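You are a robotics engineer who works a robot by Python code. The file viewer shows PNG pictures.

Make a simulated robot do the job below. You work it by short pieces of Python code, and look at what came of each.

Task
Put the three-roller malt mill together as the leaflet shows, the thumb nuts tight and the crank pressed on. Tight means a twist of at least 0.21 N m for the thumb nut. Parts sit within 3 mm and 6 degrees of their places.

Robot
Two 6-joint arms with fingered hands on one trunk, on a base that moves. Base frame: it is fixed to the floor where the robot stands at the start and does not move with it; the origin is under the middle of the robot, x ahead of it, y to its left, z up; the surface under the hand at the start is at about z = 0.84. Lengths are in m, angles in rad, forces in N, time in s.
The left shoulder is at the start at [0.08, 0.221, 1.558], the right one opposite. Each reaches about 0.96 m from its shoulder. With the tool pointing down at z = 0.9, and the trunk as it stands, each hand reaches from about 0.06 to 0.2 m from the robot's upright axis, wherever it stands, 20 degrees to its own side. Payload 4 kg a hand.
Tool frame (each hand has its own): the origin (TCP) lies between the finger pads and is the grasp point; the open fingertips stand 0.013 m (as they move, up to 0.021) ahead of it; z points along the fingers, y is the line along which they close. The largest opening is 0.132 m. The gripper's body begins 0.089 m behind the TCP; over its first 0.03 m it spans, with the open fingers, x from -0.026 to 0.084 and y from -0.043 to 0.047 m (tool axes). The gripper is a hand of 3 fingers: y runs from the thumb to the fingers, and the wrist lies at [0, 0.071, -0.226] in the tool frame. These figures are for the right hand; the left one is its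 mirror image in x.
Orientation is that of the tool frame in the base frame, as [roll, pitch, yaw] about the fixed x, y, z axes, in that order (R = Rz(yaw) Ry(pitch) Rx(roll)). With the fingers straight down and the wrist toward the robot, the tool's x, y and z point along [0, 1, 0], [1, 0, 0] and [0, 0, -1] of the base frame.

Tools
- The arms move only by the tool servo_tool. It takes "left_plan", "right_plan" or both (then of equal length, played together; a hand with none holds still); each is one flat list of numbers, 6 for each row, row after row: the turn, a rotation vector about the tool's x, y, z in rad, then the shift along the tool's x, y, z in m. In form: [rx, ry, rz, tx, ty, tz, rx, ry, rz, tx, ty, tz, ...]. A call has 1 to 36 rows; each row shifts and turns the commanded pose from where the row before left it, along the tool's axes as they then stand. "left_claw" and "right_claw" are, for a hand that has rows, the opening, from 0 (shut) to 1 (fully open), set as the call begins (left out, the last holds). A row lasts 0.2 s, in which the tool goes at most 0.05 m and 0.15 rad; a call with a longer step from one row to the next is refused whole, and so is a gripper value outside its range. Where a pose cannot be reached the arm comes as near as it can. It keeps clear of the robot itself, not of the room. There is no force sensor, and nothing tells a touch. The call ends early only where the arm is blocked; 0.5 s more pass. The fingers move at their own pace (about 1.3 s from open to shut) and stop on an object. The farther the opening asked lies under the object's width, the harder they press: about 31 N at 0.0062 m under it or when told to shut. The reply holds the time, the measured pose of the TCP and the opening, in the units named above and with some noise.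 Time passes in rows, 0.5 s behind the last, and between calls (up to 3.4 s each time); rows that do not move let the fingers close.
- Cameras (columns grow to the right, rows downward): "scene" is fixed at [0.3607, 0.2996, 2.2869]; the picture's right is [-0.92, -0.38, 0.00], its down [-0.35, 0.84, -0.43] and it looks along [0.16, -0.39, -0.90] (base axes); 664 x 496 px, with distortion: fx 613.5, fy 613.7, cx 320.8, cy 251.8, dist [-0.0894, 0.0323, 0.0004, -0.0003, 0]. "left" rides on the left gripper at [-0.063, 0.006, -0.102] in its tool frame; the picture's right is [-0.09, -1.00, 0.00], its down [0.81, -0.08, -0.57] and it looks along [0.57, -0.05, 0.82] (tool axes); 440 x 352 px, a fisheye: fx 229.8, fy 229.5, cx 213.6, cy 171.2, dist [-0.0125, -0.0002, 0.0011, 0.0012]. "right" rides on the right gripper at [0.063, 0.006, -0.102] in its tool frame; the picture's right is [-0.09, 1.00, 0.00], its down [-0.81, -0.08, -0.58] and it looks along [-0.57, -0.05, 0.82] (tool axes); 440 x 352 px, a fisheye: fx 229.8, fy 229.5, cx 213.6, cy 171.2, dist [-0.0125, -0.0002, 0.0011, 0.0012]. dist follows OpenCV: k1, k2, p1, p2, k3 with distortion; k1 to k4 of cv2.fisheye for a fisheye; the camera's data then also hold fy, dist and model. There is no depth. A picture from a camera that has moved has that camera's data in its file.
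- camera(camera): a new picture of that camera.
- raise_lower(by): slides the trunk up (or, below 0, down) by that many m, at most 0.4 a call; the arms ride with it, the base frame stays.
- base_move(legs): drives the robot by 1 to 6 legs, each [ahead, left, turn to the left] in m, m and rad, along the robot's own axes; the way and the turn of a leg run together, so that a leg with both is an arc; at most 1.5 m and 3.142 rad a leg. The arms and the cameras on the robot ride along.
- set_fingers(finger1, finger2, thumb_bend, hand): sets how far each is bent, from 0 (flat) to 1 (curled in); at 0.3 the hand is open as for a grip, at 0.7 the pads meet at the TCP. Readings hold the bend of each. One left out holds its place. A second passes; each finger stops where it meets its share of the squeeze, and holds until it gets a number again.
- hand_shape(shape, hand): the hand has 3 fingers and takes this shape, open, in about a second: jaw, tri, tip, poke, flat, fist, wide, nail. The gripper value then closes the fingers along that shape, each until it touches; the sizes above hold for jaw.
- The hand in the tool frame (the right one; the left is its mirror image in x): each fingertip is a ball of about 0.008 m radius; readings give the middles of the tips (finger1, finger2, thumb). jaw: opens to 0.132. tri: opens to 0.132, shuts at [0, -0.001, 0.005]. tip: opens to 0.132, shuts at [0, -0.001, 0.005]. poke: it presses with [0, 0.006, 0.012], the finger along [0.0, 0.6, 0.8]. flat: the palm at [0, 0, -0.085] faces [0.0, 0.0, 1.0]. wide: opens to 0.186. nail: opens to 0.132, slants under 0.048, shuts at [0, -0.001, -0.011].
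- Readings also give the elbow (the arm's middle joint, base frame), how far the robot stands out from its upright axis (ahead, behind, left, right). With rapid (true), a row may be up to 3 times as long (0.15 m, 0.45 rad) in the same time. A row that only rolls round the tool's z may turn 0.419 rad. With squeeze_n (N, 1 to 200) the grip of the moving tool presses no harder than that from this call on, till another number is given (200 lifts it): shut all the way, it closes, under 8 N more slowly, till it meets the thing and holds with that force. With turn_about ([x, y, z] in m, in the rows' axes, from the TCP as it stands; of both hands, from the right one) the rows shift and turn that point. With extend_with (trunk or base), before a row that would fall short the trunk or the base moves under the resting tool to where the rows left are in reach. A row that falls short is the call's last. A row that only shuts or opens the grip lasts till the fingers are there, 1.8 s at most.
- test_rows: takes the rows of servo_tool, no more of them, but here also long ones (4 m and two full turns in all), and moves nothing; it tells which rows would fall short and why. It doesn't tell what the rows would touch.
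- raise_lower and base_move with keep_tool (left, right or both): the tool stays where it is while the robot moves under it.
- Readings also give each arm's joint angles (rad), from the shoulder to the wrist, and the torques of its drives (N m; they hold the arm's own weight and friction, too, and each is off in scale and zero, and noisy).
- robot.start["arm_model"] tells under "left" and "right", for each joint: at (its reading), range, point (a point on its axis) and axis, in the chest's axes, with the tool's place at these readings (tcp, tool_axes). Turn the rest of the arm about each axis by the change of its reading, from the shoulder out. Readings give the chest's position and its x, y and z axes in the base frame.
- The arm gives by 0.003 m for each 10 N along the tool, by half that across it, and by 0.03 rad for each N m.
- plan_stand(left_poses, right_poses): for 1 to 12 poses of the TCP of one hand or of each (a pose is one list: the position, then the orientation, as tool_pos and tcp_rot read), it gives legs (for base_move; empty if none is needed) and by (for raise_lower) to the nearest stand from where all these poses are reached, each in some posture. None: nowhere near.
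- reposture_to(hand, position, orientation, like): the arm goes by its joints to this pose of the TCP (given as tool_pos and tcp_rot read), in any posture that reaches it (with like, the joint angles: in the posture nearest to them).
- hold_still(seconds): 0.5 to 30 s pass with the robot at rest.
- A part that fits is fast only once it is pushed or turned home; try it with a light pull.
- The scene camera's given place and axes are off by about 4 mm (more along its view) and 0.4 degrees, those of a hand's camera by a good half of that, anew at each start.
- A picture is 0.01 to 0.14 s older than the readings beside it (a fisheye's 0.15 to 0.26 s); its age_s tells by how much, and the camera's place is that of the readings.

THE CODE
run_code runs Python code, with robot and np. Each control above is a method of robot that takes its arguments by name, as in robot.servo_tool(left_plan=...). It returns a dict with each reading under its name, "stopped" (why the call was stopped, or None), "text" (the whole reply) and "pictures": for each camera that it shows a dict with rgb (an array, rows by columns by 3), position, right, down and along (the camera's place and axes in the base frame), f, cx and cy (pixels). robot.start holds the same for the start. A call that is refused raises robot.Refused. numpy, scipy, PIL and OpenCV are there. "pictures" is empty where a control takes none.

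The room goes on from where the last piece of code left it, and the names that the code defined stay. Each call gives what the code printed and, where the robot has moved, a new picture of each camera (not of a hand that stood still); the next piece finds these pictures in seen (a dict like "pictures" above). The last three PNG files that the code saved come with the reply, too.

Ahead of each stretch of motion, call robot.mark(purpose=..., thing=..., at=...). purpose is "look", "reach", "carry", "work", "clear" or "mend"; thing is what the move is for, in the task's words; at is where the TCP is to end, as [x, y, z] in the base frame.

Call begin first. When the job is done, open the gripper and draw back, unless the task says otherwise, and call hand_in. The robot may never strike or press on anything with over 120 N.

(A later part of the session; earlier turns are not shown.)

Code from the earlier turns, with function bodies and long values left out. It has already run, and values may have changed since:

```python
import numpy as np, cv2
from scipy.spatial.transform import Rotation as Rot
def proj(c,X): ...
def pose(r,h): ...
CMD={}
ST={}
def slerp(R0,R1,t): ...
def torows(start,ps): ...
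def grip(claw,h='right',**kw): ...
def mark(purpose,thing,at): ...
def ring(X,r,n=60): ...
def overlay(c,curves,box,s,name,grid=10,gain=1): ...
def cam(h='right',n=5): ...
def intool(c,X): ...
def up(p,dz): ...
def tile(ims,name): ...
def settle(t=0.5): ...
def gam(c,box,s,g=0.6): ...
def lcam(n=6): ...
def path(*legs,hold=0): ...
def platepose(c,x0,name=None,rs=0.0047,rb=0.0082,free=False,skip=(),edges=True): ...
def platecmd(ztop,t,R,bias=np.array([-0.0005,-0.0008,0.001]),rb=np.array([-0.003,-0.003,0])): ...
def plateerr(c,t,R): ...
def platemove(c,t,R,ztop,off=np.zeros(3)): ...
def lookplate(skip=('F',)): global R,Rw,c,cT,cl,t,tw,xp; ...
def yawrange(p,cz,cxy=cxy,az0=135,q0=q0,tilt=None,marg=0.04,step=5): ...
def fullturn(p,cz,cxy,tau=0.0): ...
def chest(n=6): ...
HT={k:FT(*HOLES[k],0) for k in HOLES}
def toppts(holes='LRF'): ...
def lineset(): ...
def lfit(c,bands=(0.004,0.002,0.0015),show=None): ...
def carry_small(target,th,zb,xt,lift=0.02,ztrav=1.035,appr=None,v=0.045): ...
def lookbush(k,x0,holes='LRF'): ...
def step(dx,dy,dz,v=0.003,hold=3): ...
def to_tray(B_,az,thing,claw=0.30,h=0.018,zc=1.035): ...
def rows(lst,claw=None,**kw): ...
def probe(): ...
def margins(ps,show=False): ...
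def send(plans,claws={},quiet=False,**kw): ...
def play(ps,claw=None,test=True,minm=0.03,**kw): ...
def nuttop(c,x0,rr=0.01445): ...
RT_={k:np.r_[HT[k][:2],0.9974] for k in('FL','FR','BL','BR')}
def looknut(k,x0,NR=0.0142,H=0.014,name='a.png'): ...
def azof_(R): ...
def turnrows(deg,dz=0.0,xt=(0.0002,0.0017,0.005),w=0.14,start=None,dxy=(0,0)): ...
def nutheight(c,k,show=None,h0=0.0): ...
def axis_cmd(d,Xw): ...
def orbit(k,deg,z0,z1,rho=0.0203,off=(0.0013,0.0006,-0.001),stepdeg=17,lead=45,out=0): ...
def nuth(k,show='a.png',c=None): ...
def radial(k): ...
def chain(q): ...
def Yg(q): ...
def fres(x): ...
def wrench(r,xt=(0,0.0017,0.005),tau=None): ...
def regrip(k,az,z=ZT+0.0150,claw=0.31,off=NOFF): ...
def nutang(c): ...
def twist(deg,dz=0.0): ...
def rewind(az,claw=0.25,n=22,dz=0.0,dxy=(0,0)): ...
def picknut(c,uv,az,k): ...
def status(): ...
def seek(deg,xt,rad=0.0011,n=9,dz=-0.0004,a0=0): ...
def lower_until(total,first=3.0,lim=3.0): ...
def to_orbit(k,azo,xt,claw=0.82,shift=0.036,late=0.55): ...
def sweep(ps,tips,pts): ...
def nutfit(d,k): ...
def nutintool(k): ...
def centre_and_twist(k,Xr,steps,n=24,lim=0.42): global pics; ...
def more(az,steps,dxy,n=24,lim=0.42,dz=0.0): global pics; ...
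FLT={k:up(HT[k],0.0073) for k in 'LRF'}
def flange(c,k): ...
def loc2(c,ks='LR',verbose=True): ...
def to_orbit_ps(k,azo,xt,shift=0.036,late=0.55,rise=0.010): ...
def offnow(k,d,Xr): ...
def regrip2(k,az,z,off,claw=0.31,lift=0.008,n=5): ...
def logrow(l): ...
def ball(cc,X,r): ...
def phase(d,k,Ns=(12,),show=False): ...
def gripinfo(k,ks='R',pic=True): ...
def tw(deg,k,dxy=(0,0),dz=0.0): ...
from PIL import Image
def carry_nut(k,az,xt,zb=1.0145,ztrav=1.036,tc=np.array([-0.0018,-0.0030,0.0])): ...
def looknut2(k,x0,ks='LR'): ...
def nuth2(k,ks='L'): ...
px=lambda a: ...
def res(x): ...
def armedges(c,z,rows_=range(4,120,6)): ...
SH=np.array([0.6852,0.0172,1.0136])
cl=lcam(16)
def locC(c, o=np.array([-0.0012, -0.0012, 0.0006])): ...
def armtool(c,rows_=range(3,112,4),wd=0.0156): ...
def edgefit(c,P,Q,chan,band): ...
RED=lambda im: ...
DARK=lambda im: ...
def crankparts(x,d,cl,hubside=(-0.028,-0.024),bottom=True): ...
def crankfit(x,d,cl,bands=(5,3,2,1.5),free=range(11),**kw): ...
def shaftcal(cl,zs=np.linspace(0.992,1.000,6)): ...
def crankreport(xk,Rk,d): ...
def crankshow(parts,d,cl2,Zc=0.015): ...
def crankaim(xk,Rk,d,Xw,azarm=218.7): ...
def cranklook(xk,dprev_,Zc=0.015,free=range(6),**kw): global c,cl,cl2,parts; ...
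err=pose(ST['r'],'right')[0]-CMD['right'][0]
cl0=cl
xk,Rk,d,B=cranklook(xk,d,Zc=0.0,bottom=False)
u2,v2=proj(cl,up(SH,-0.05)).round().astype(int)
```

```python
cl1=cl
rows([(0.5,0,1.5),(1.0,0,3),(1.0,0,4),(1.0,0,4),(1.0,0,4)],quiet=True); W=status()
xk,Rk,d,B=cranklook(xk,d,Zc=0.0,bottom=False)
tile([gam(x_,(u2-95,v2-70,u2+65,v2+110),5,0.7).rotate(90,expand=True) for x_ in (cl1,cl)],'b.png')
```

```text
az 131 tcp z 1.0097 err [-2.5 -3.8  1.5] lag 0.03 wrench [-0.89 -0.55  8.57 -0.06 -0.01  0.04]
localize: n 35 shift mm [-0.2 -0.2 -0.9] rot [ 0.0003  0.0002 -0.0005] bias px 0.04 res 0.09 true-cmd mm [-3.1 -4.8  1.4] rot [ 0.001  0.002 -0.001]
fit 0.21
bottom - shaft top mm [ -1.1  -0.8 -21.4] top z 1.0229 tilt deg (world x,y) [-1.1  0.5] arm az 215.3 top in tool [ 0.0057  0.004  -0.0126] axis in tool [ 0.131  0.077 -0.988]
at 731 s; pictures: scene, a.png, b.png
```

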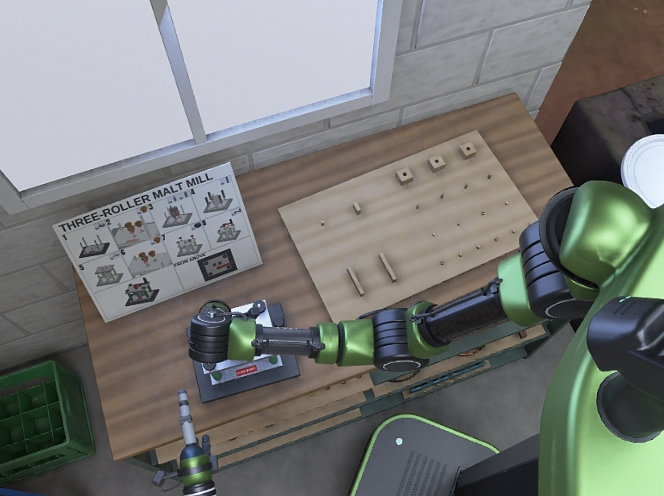

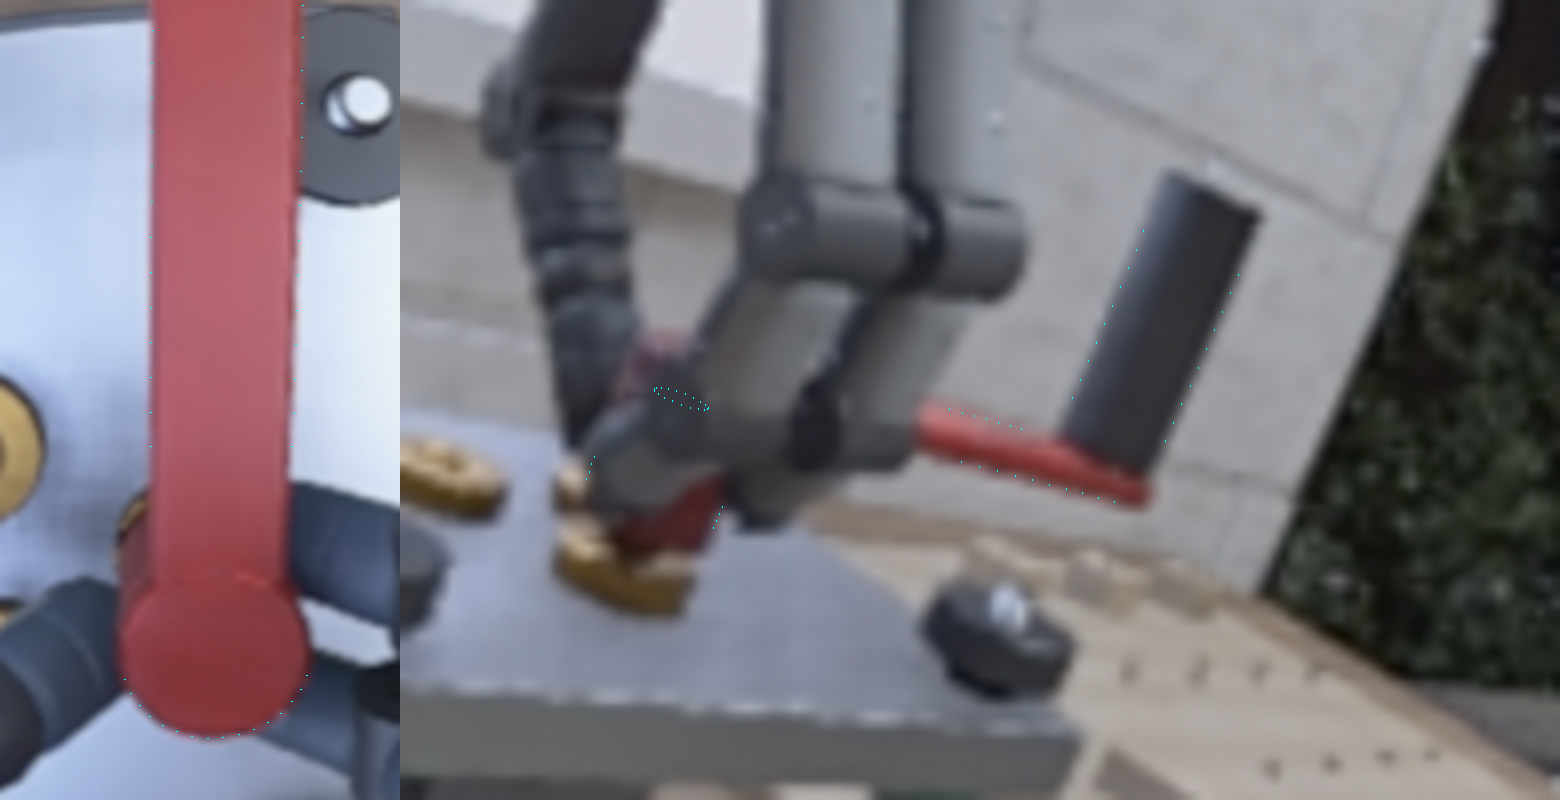

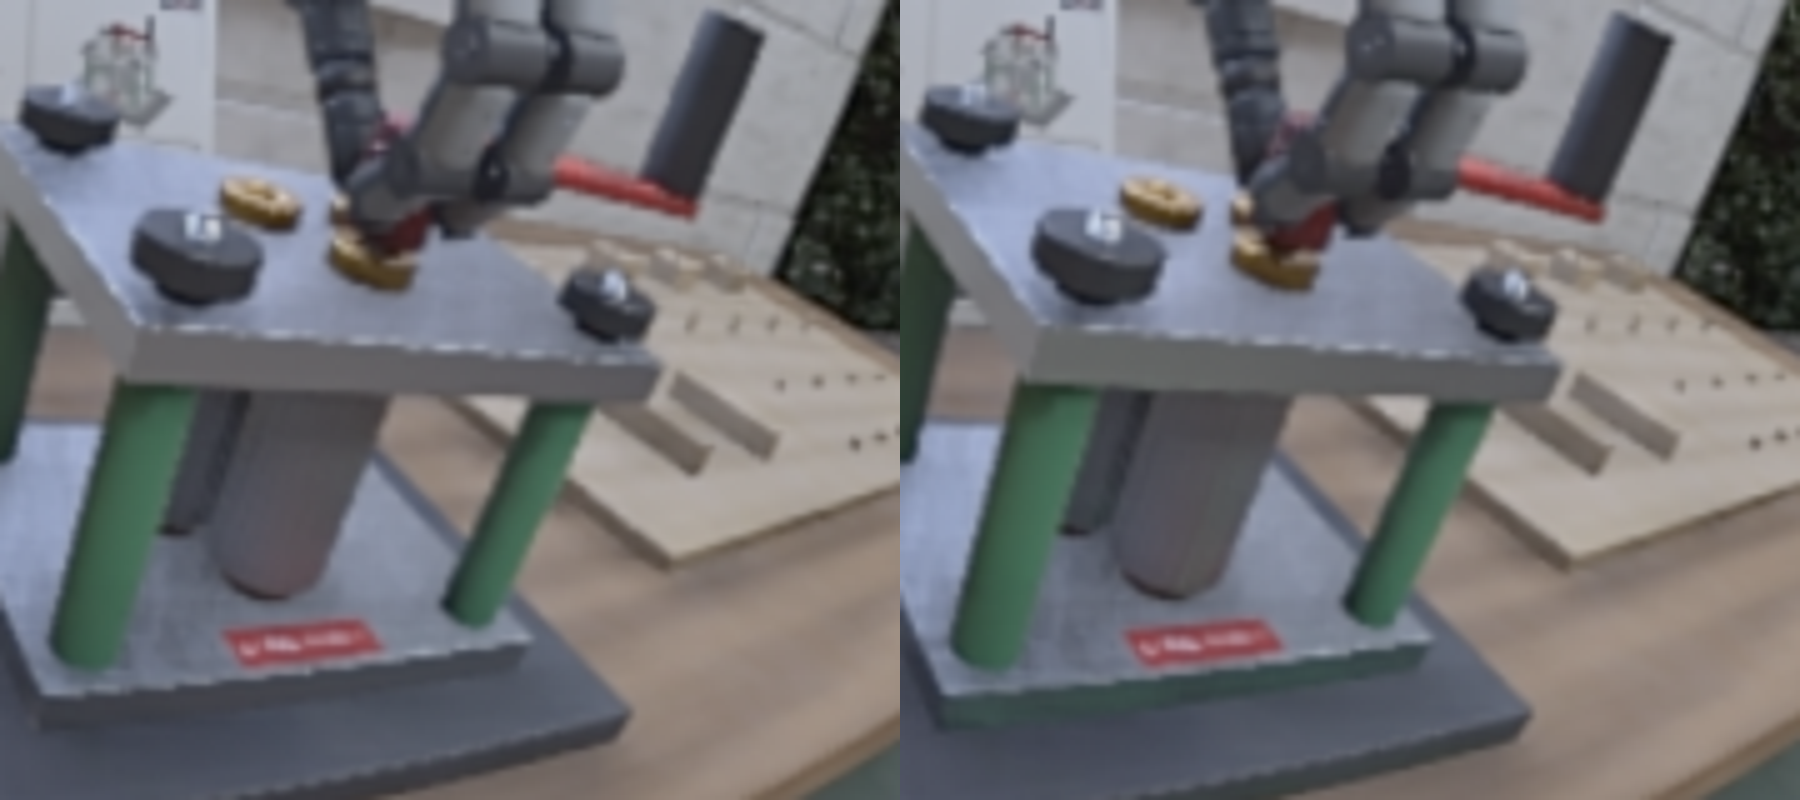

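```python
p0,Rc=CMD['right']; ps=turnrows(-3.0,-0.0035,xt=(0.004,0.003,0.0),w=0.03,dxy=(0.0005,0.0003)); ps+=[ps[-1]]
play(ps,quiet=True,test=False); status()
mark('clear','crank',up(CMD['right'][0],0.06))
r=grip(0.36,squeeze_n=14,quiet=True); status()
p0,Rc=CMD['right']
ps=path(([(up(p0,0.03),None)],0.010,0),([(up(p0,0.06),None)],0.02,0),hold=2); print(margins(ps)); play(ps,quiet=True); status()
cl=lcam(20); c=cam('right',12); d=locC(c); cl2=dict(cl,position=cl['position']-[0.0004,0,0])
x0=xk.copy(); x0[:3]=[0.685,0.0172,1.021]; x0[3:6]=0
xk,Rk,parts,sd=crankfit(x0,d,cl2,free=range(6),hubside=(-0.026,-0.010)); print(sd); B=crankreport(xk,Rk,d); crankshow(parts,d,cl2,0.0)
```

```text
az 134 tcp z 1.0080 err [-1.7 -3.9  3.3] lag -0.09 wrench [-1.07 -0.7   0.46  0.05  0.06  0.14]
az 134 tcp z 1.0058 err [-1.  -3.3  1.1] lag 0.03 wrench [-1.23 -0.16  0.63 -0.    0.02  0.07]
0.2717294613920427
az 134 tcp z 1.0673 err [-0.1 -2.5  2.6] lag 0.04 wrench [-1.24 -0.72 -0.13  0.01  0.04  0.15]
localize: n 51 shift mm [ 0.  -0.9 -0.7] rot [ 0.0051 -0.0001 -0.    ] bias px 0.13 res 0.14 true-cmd mm [-1.9 -4.2  3.4] rot [-0.001  0.     0.   ]
0.20905905238804892
bottom - shaft top mm [ -0.2  -1.3 -22. ] top z 1.0223 tilt deg (world x,y) [-0.3  0.5] arm az 217.0 top in tool [-0.0004  0.      0.0461] axis in tool [ 0.12   0.065 -0.991]
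at 736 s; pictures: scene, right, a.png
```

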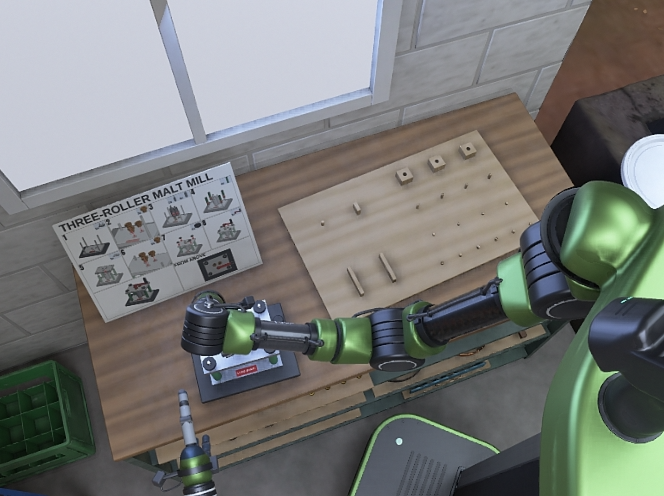

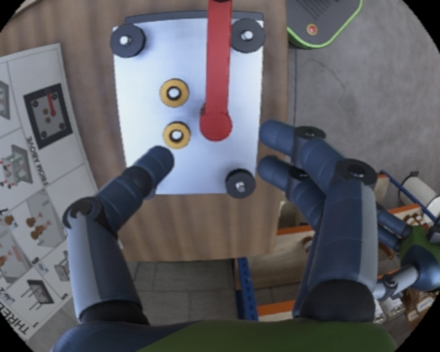

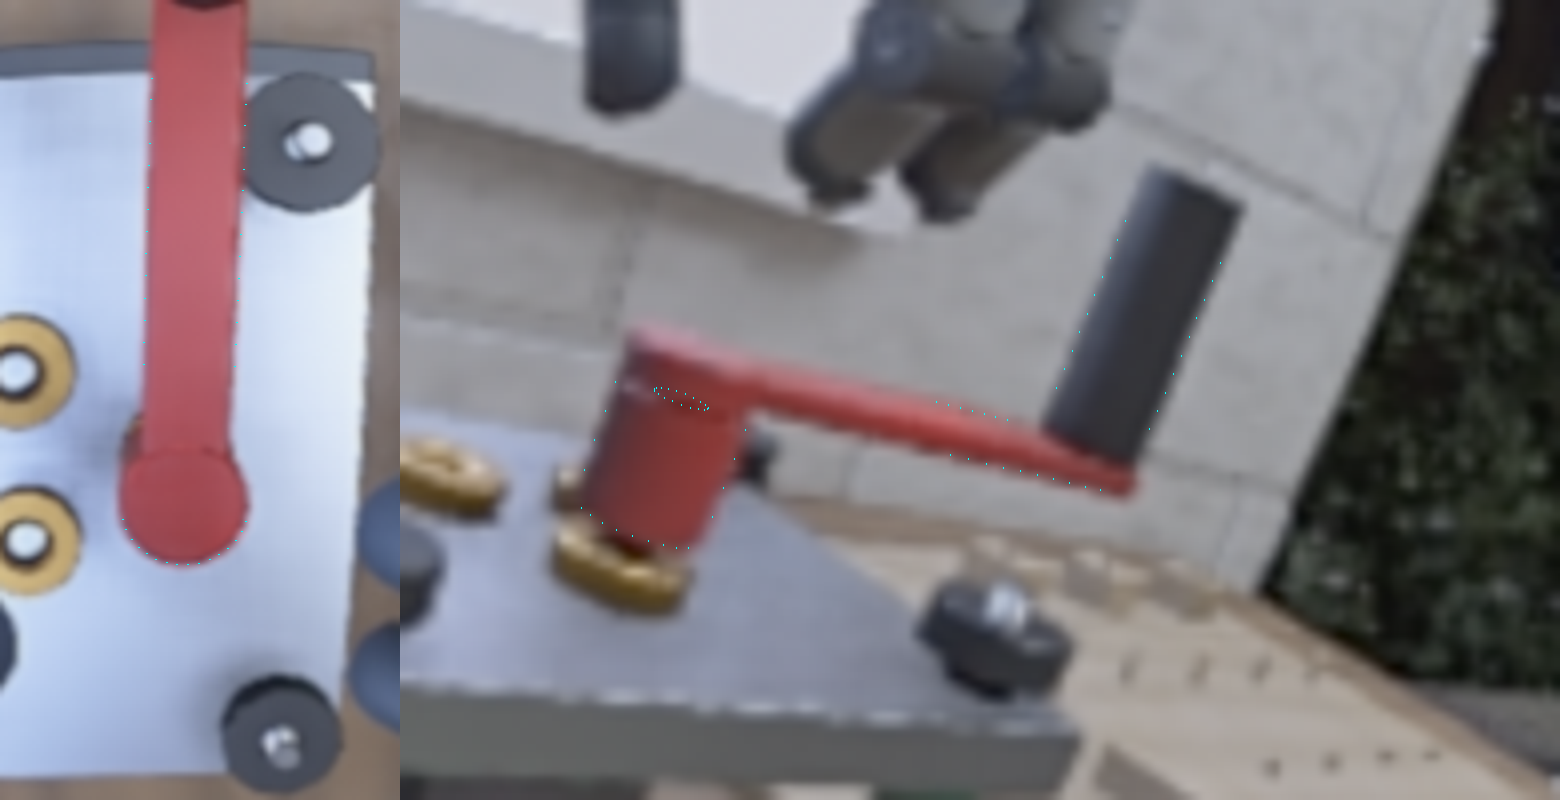

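```python
cl=lcam(24); cl2=dict(cl,position=cl['position']-[0.0004,0,0]); c=cam('right',16); d=locC(c)
u2,v2=proj(cl2,up(HT['F'],0.0)).round().astype(int)
curves=[ring(FLT[k],0.0125,30) for k in 'LF']+[ring(up(RT_[k],-0.0064),0.0144,30) for k in ('FL','FR','BL')]
overlay(dict(cl2,rgb=255*(cl2['rgb']/255)**0.7),curves,(u2-110,v2-110,u2+70,v2+100),6,None,0).rotate(90,expand=True).save('a.png')
tile([gam(c,(10,70,90,160),8,0.8),overlay(dict(d,rgb=255*(c['rgb']/255)**0.9),[ring(FLT[k],0.0125,30) for k in 'LR']+[ring(up(RT_[k],-0.0064),0.0144,30) for k in ('FL','FR','BR')],(95,0,285,205),4,None,0)],'b.png')
for k in ('FL','FR','BR'): print(k,nutfit(d,k)[:2])
```

```text
localize: n 51 shift mm [-0.  -0.6 -0.5] rot [ 0.0037 -0.0002 -0.    ] bias px 0.16 res 0.15 true-cmd mm [-1.9 -4.1  3.4] rot [-0.002 -0.     0.   ]
FL (np.float64(-0.006500000000000009), 0.0146)
FR (np.float64(-0.004500000000000021), 0.0144)
BR (np.float64(-0.0053000000000000165), 0.0144)
at 736 s; pictures: a.png, b.png
```

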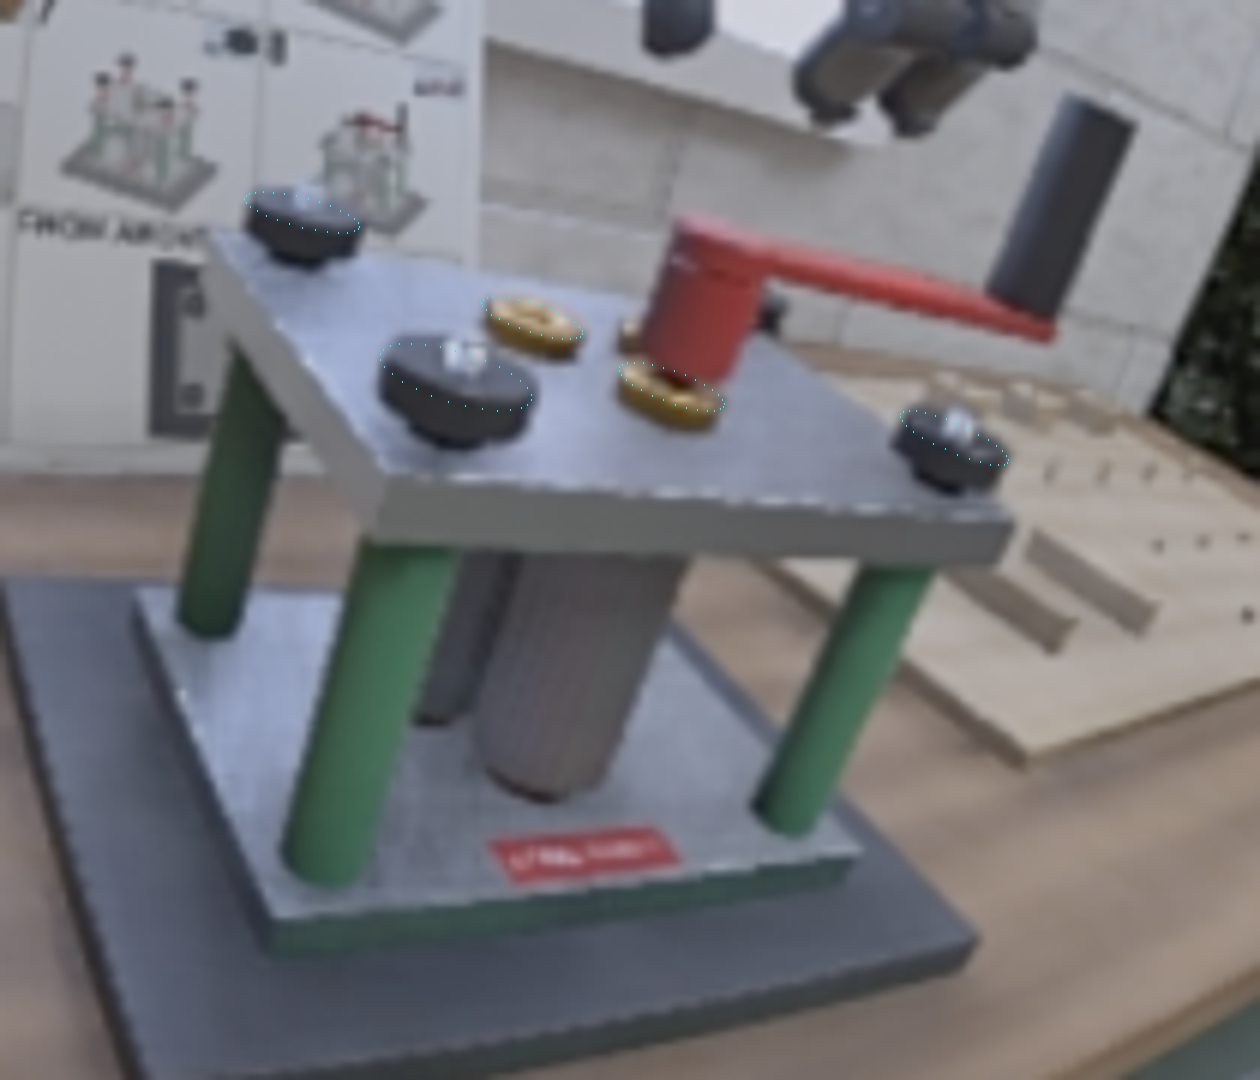

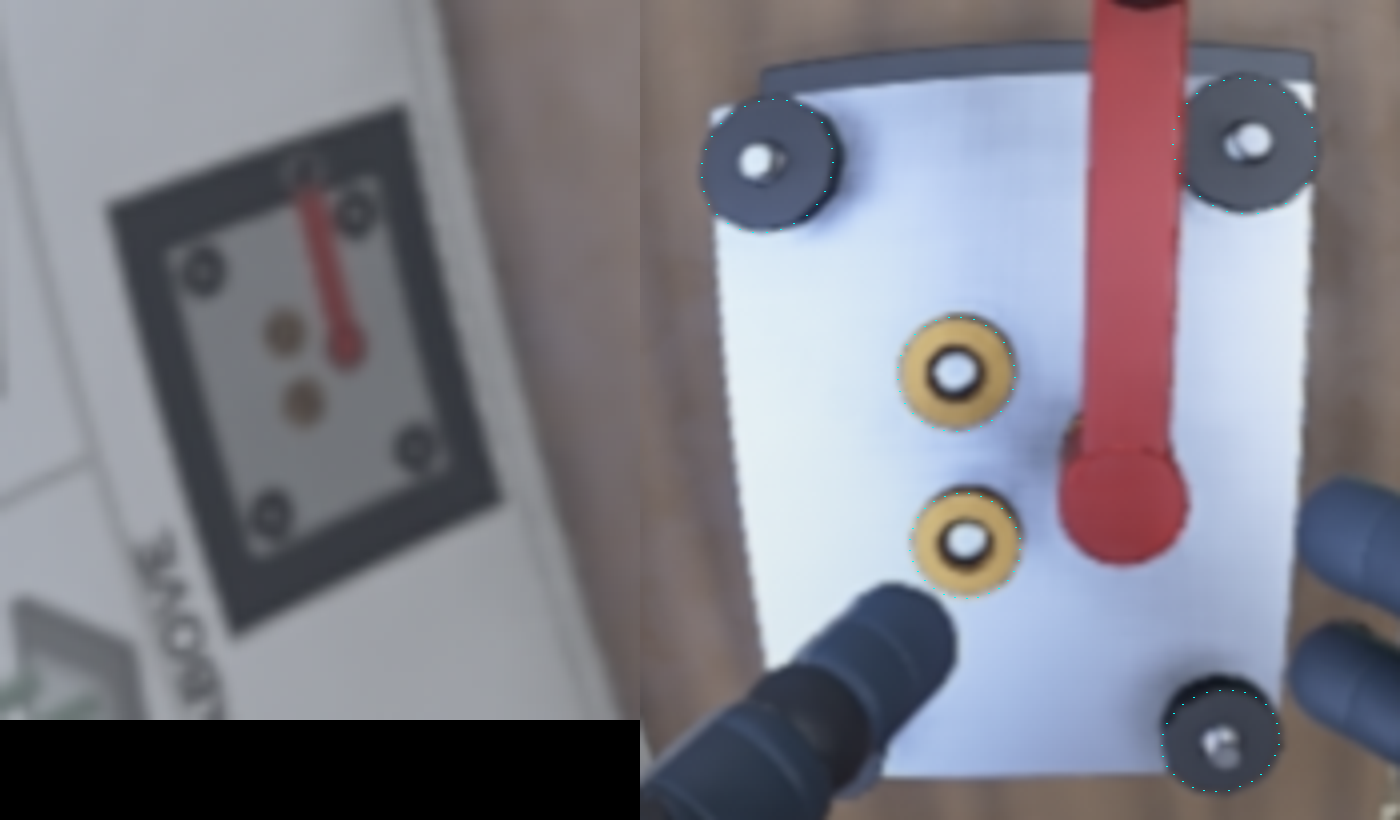

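```python
p0,Rc=CMD['right']; pl,Rl=CMD['left']
best=None
for tgt,rot in (((0.60,-0.10,1.17),(0,-0.35,0)),((0.62,-0.08,1.16),(0,-0.25,0)),((0.62,-0.08,1.16),(0.25,-0.25,0)),((0.66,-0.05,1.17),(0.25,-0.25,0)),((0.60,-0.10,1.17),(0.35,-0.35,0))):
    Re=Rot.from_rotvec(rot).as_matrix()@Rc
    ps=path(([(up(p0,0.055),slerp(Rc,Re,0.35)),(np.array(tgt),Re)],0.03,0.02),hold=1); m=margins(ps); print(tgt,rot,len(ps),m)
    if best is None or m>best[0]: best=(m,ps,tgt)
m,ps,tgt=best; n=len(ps); s=np.clip(np.arange(1,n+1)/(n-1),0,1); s=s*s*(3-2*s)
pls=[(pl-Rl[:,2]*0.10*f,Rl) for f in s]
t=robot.test_rows(right_plan=torows(CMD['right'],ps),left_plan=torows(CMD['left'],pls)); print(t['text'])
```

```text
(0.6, -0.1, 1.17) (0, -0.35, 0) 10 0.2245034021956065
(0.62, -0.08, 1.16) (0, -0.25, 0) 9 0.19896149025518262
(0.62, -0.08, 1.16) (0.25, -0.25, 0) 9 0.20227439998312802
(0.66, -0.05, 1.17) (0.25, -0.25, 0) 8 0.2090142598870759
(0.6, -0.1, 1.17) (0.35, -0.35, 0) 10 0.2342690105012044
every row is in reach
left fingertips at the last pose, as now bent (base frame): [[0.631, 0.307, 1.006], [0.612, 0.292, 1.006], [0.661, 0.243, 1.138]]
right fingertips at the last pose, as now bent (base frame): [[0.569, -0.086, 1.166], [0.586, -0.071, 1.175], [0.622, -0.123, 1.168]]
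at 736 s; pictures: scene
```

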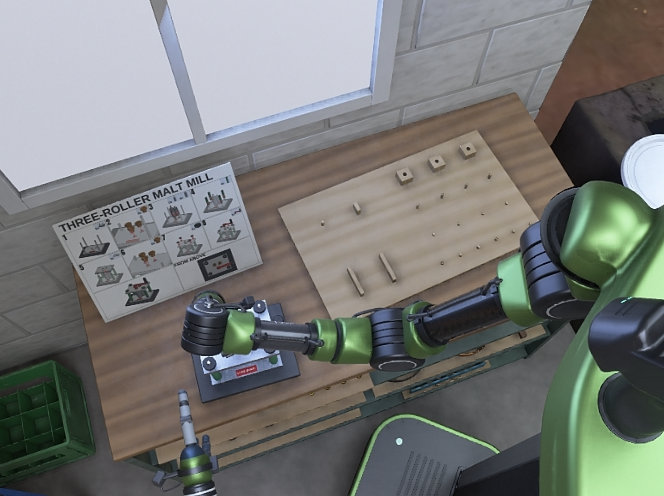

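```python
tgt=np.array([0.60,-0.10,1.18]); Re=Rot.from_rotvec([0,-0.35,0]).as_matrix()@Rc
ps=path(([(up(p0,0.065),slerp(Rc,Re,0.3)),(tgt,Re)],0.03,0.02),hold=1); n=len(ps); s=np.clip(np.arange(1,n+1)/(n-1),0,1); s=s*s*(3-2*s)
pls=[(pl-Rl[:,2]*0.10*f,Rl) for f in s]
knob=np.array([0.606,-0.042,1.075]); tips=np.array([[0.012,0.074,0.013],[-0.012,0.074,0.013],[0,-0.075,0.013],[0.084,0,-0.089]])
print(margins(ps),min(np.linalg.norm(p_+tips@R_.T-knob,axis=1).min() for p_,R_ in ps))
assert margins(ps)>0.05
mark('clear','crank',tgt)
r=send({'right':ps,'left':pls},{'right':1.0},squeeze_n=200); settle(1.0)
cs=robot.camera(camera='scene')['pictures']['scene']; cl=cam('left',10)
tile([Image.fromarray(cs['rgb'][270:420,160:330]).resize((850,750),Image.BICUBIC),gam(cl,(120,60,340,290),3,0.8).rotate(90,expand=True)],'a.png')
```

```text
0.1957608985538155 0.07748139202166635
t739.4 right [ 0.5989 -0.1021  1.1847] err mm [-1.1 -2.1  4.7] rot [-0.003 -0.004  0.003] w 0.1316 q [-0.284, 0.127, 0.0, 2.309, -0.719, -1.758, -2.4] stopped None
t739.4 left [0.6388 0.2748 1.0722] err mm [ 0.5  0.1 -3.7] rot [-0.001  0.001  0.001] w 0.1319 q [0.447, -0.068, 0.0, 1.665, 1.778, -1.374, 1.539] stopped None
at 740 s; pictures: scene, right, left, a.png
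```

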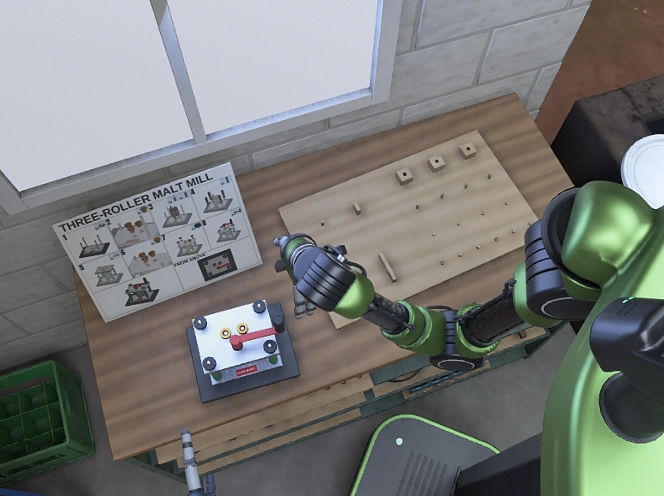

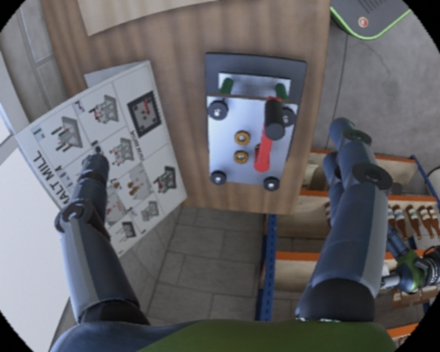

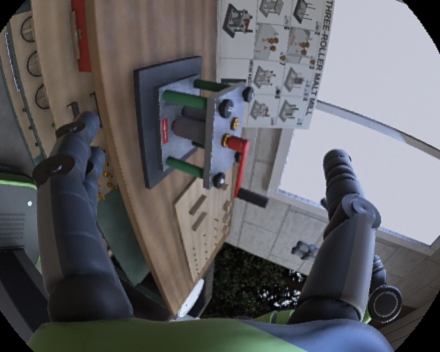

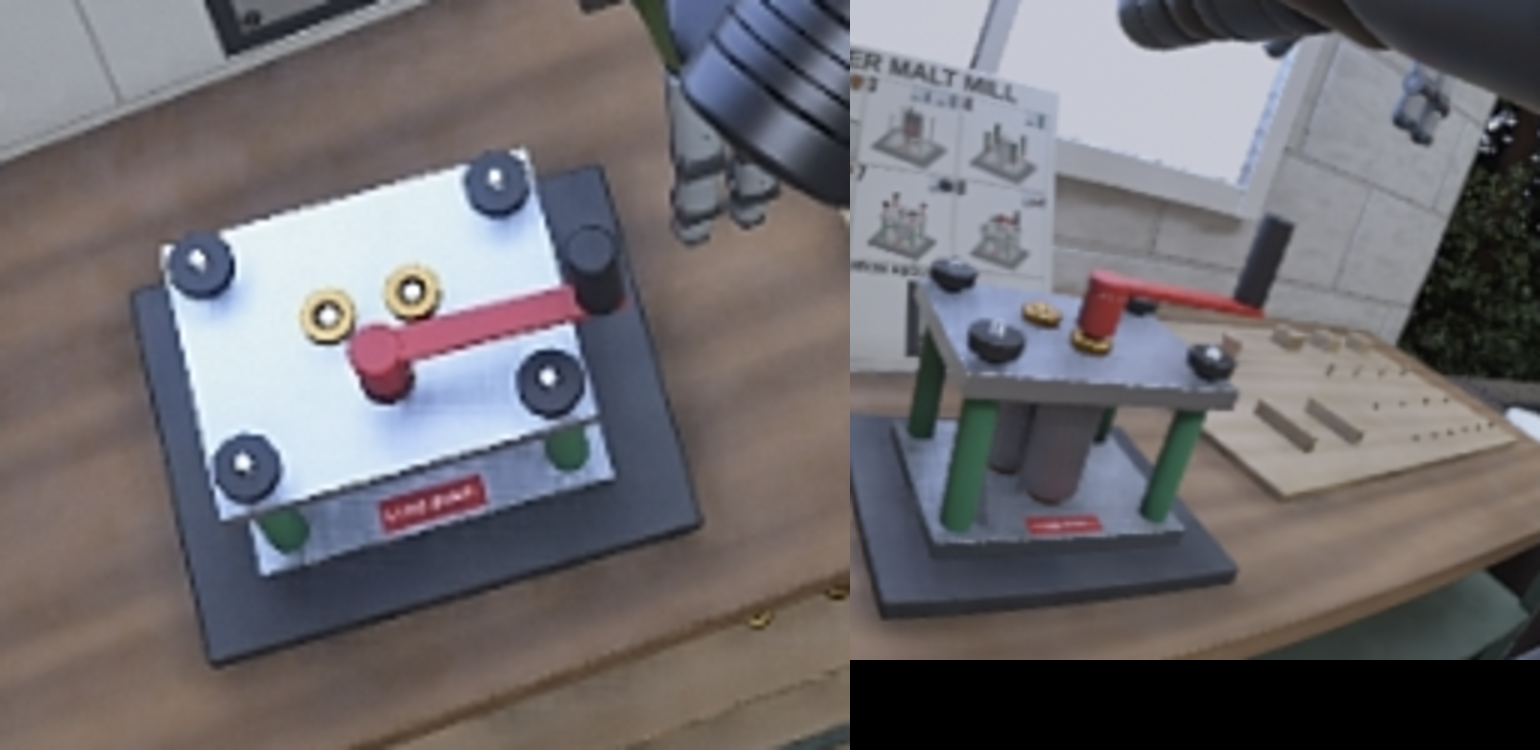

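Request:
hand_in()

```text
Handed in.
```

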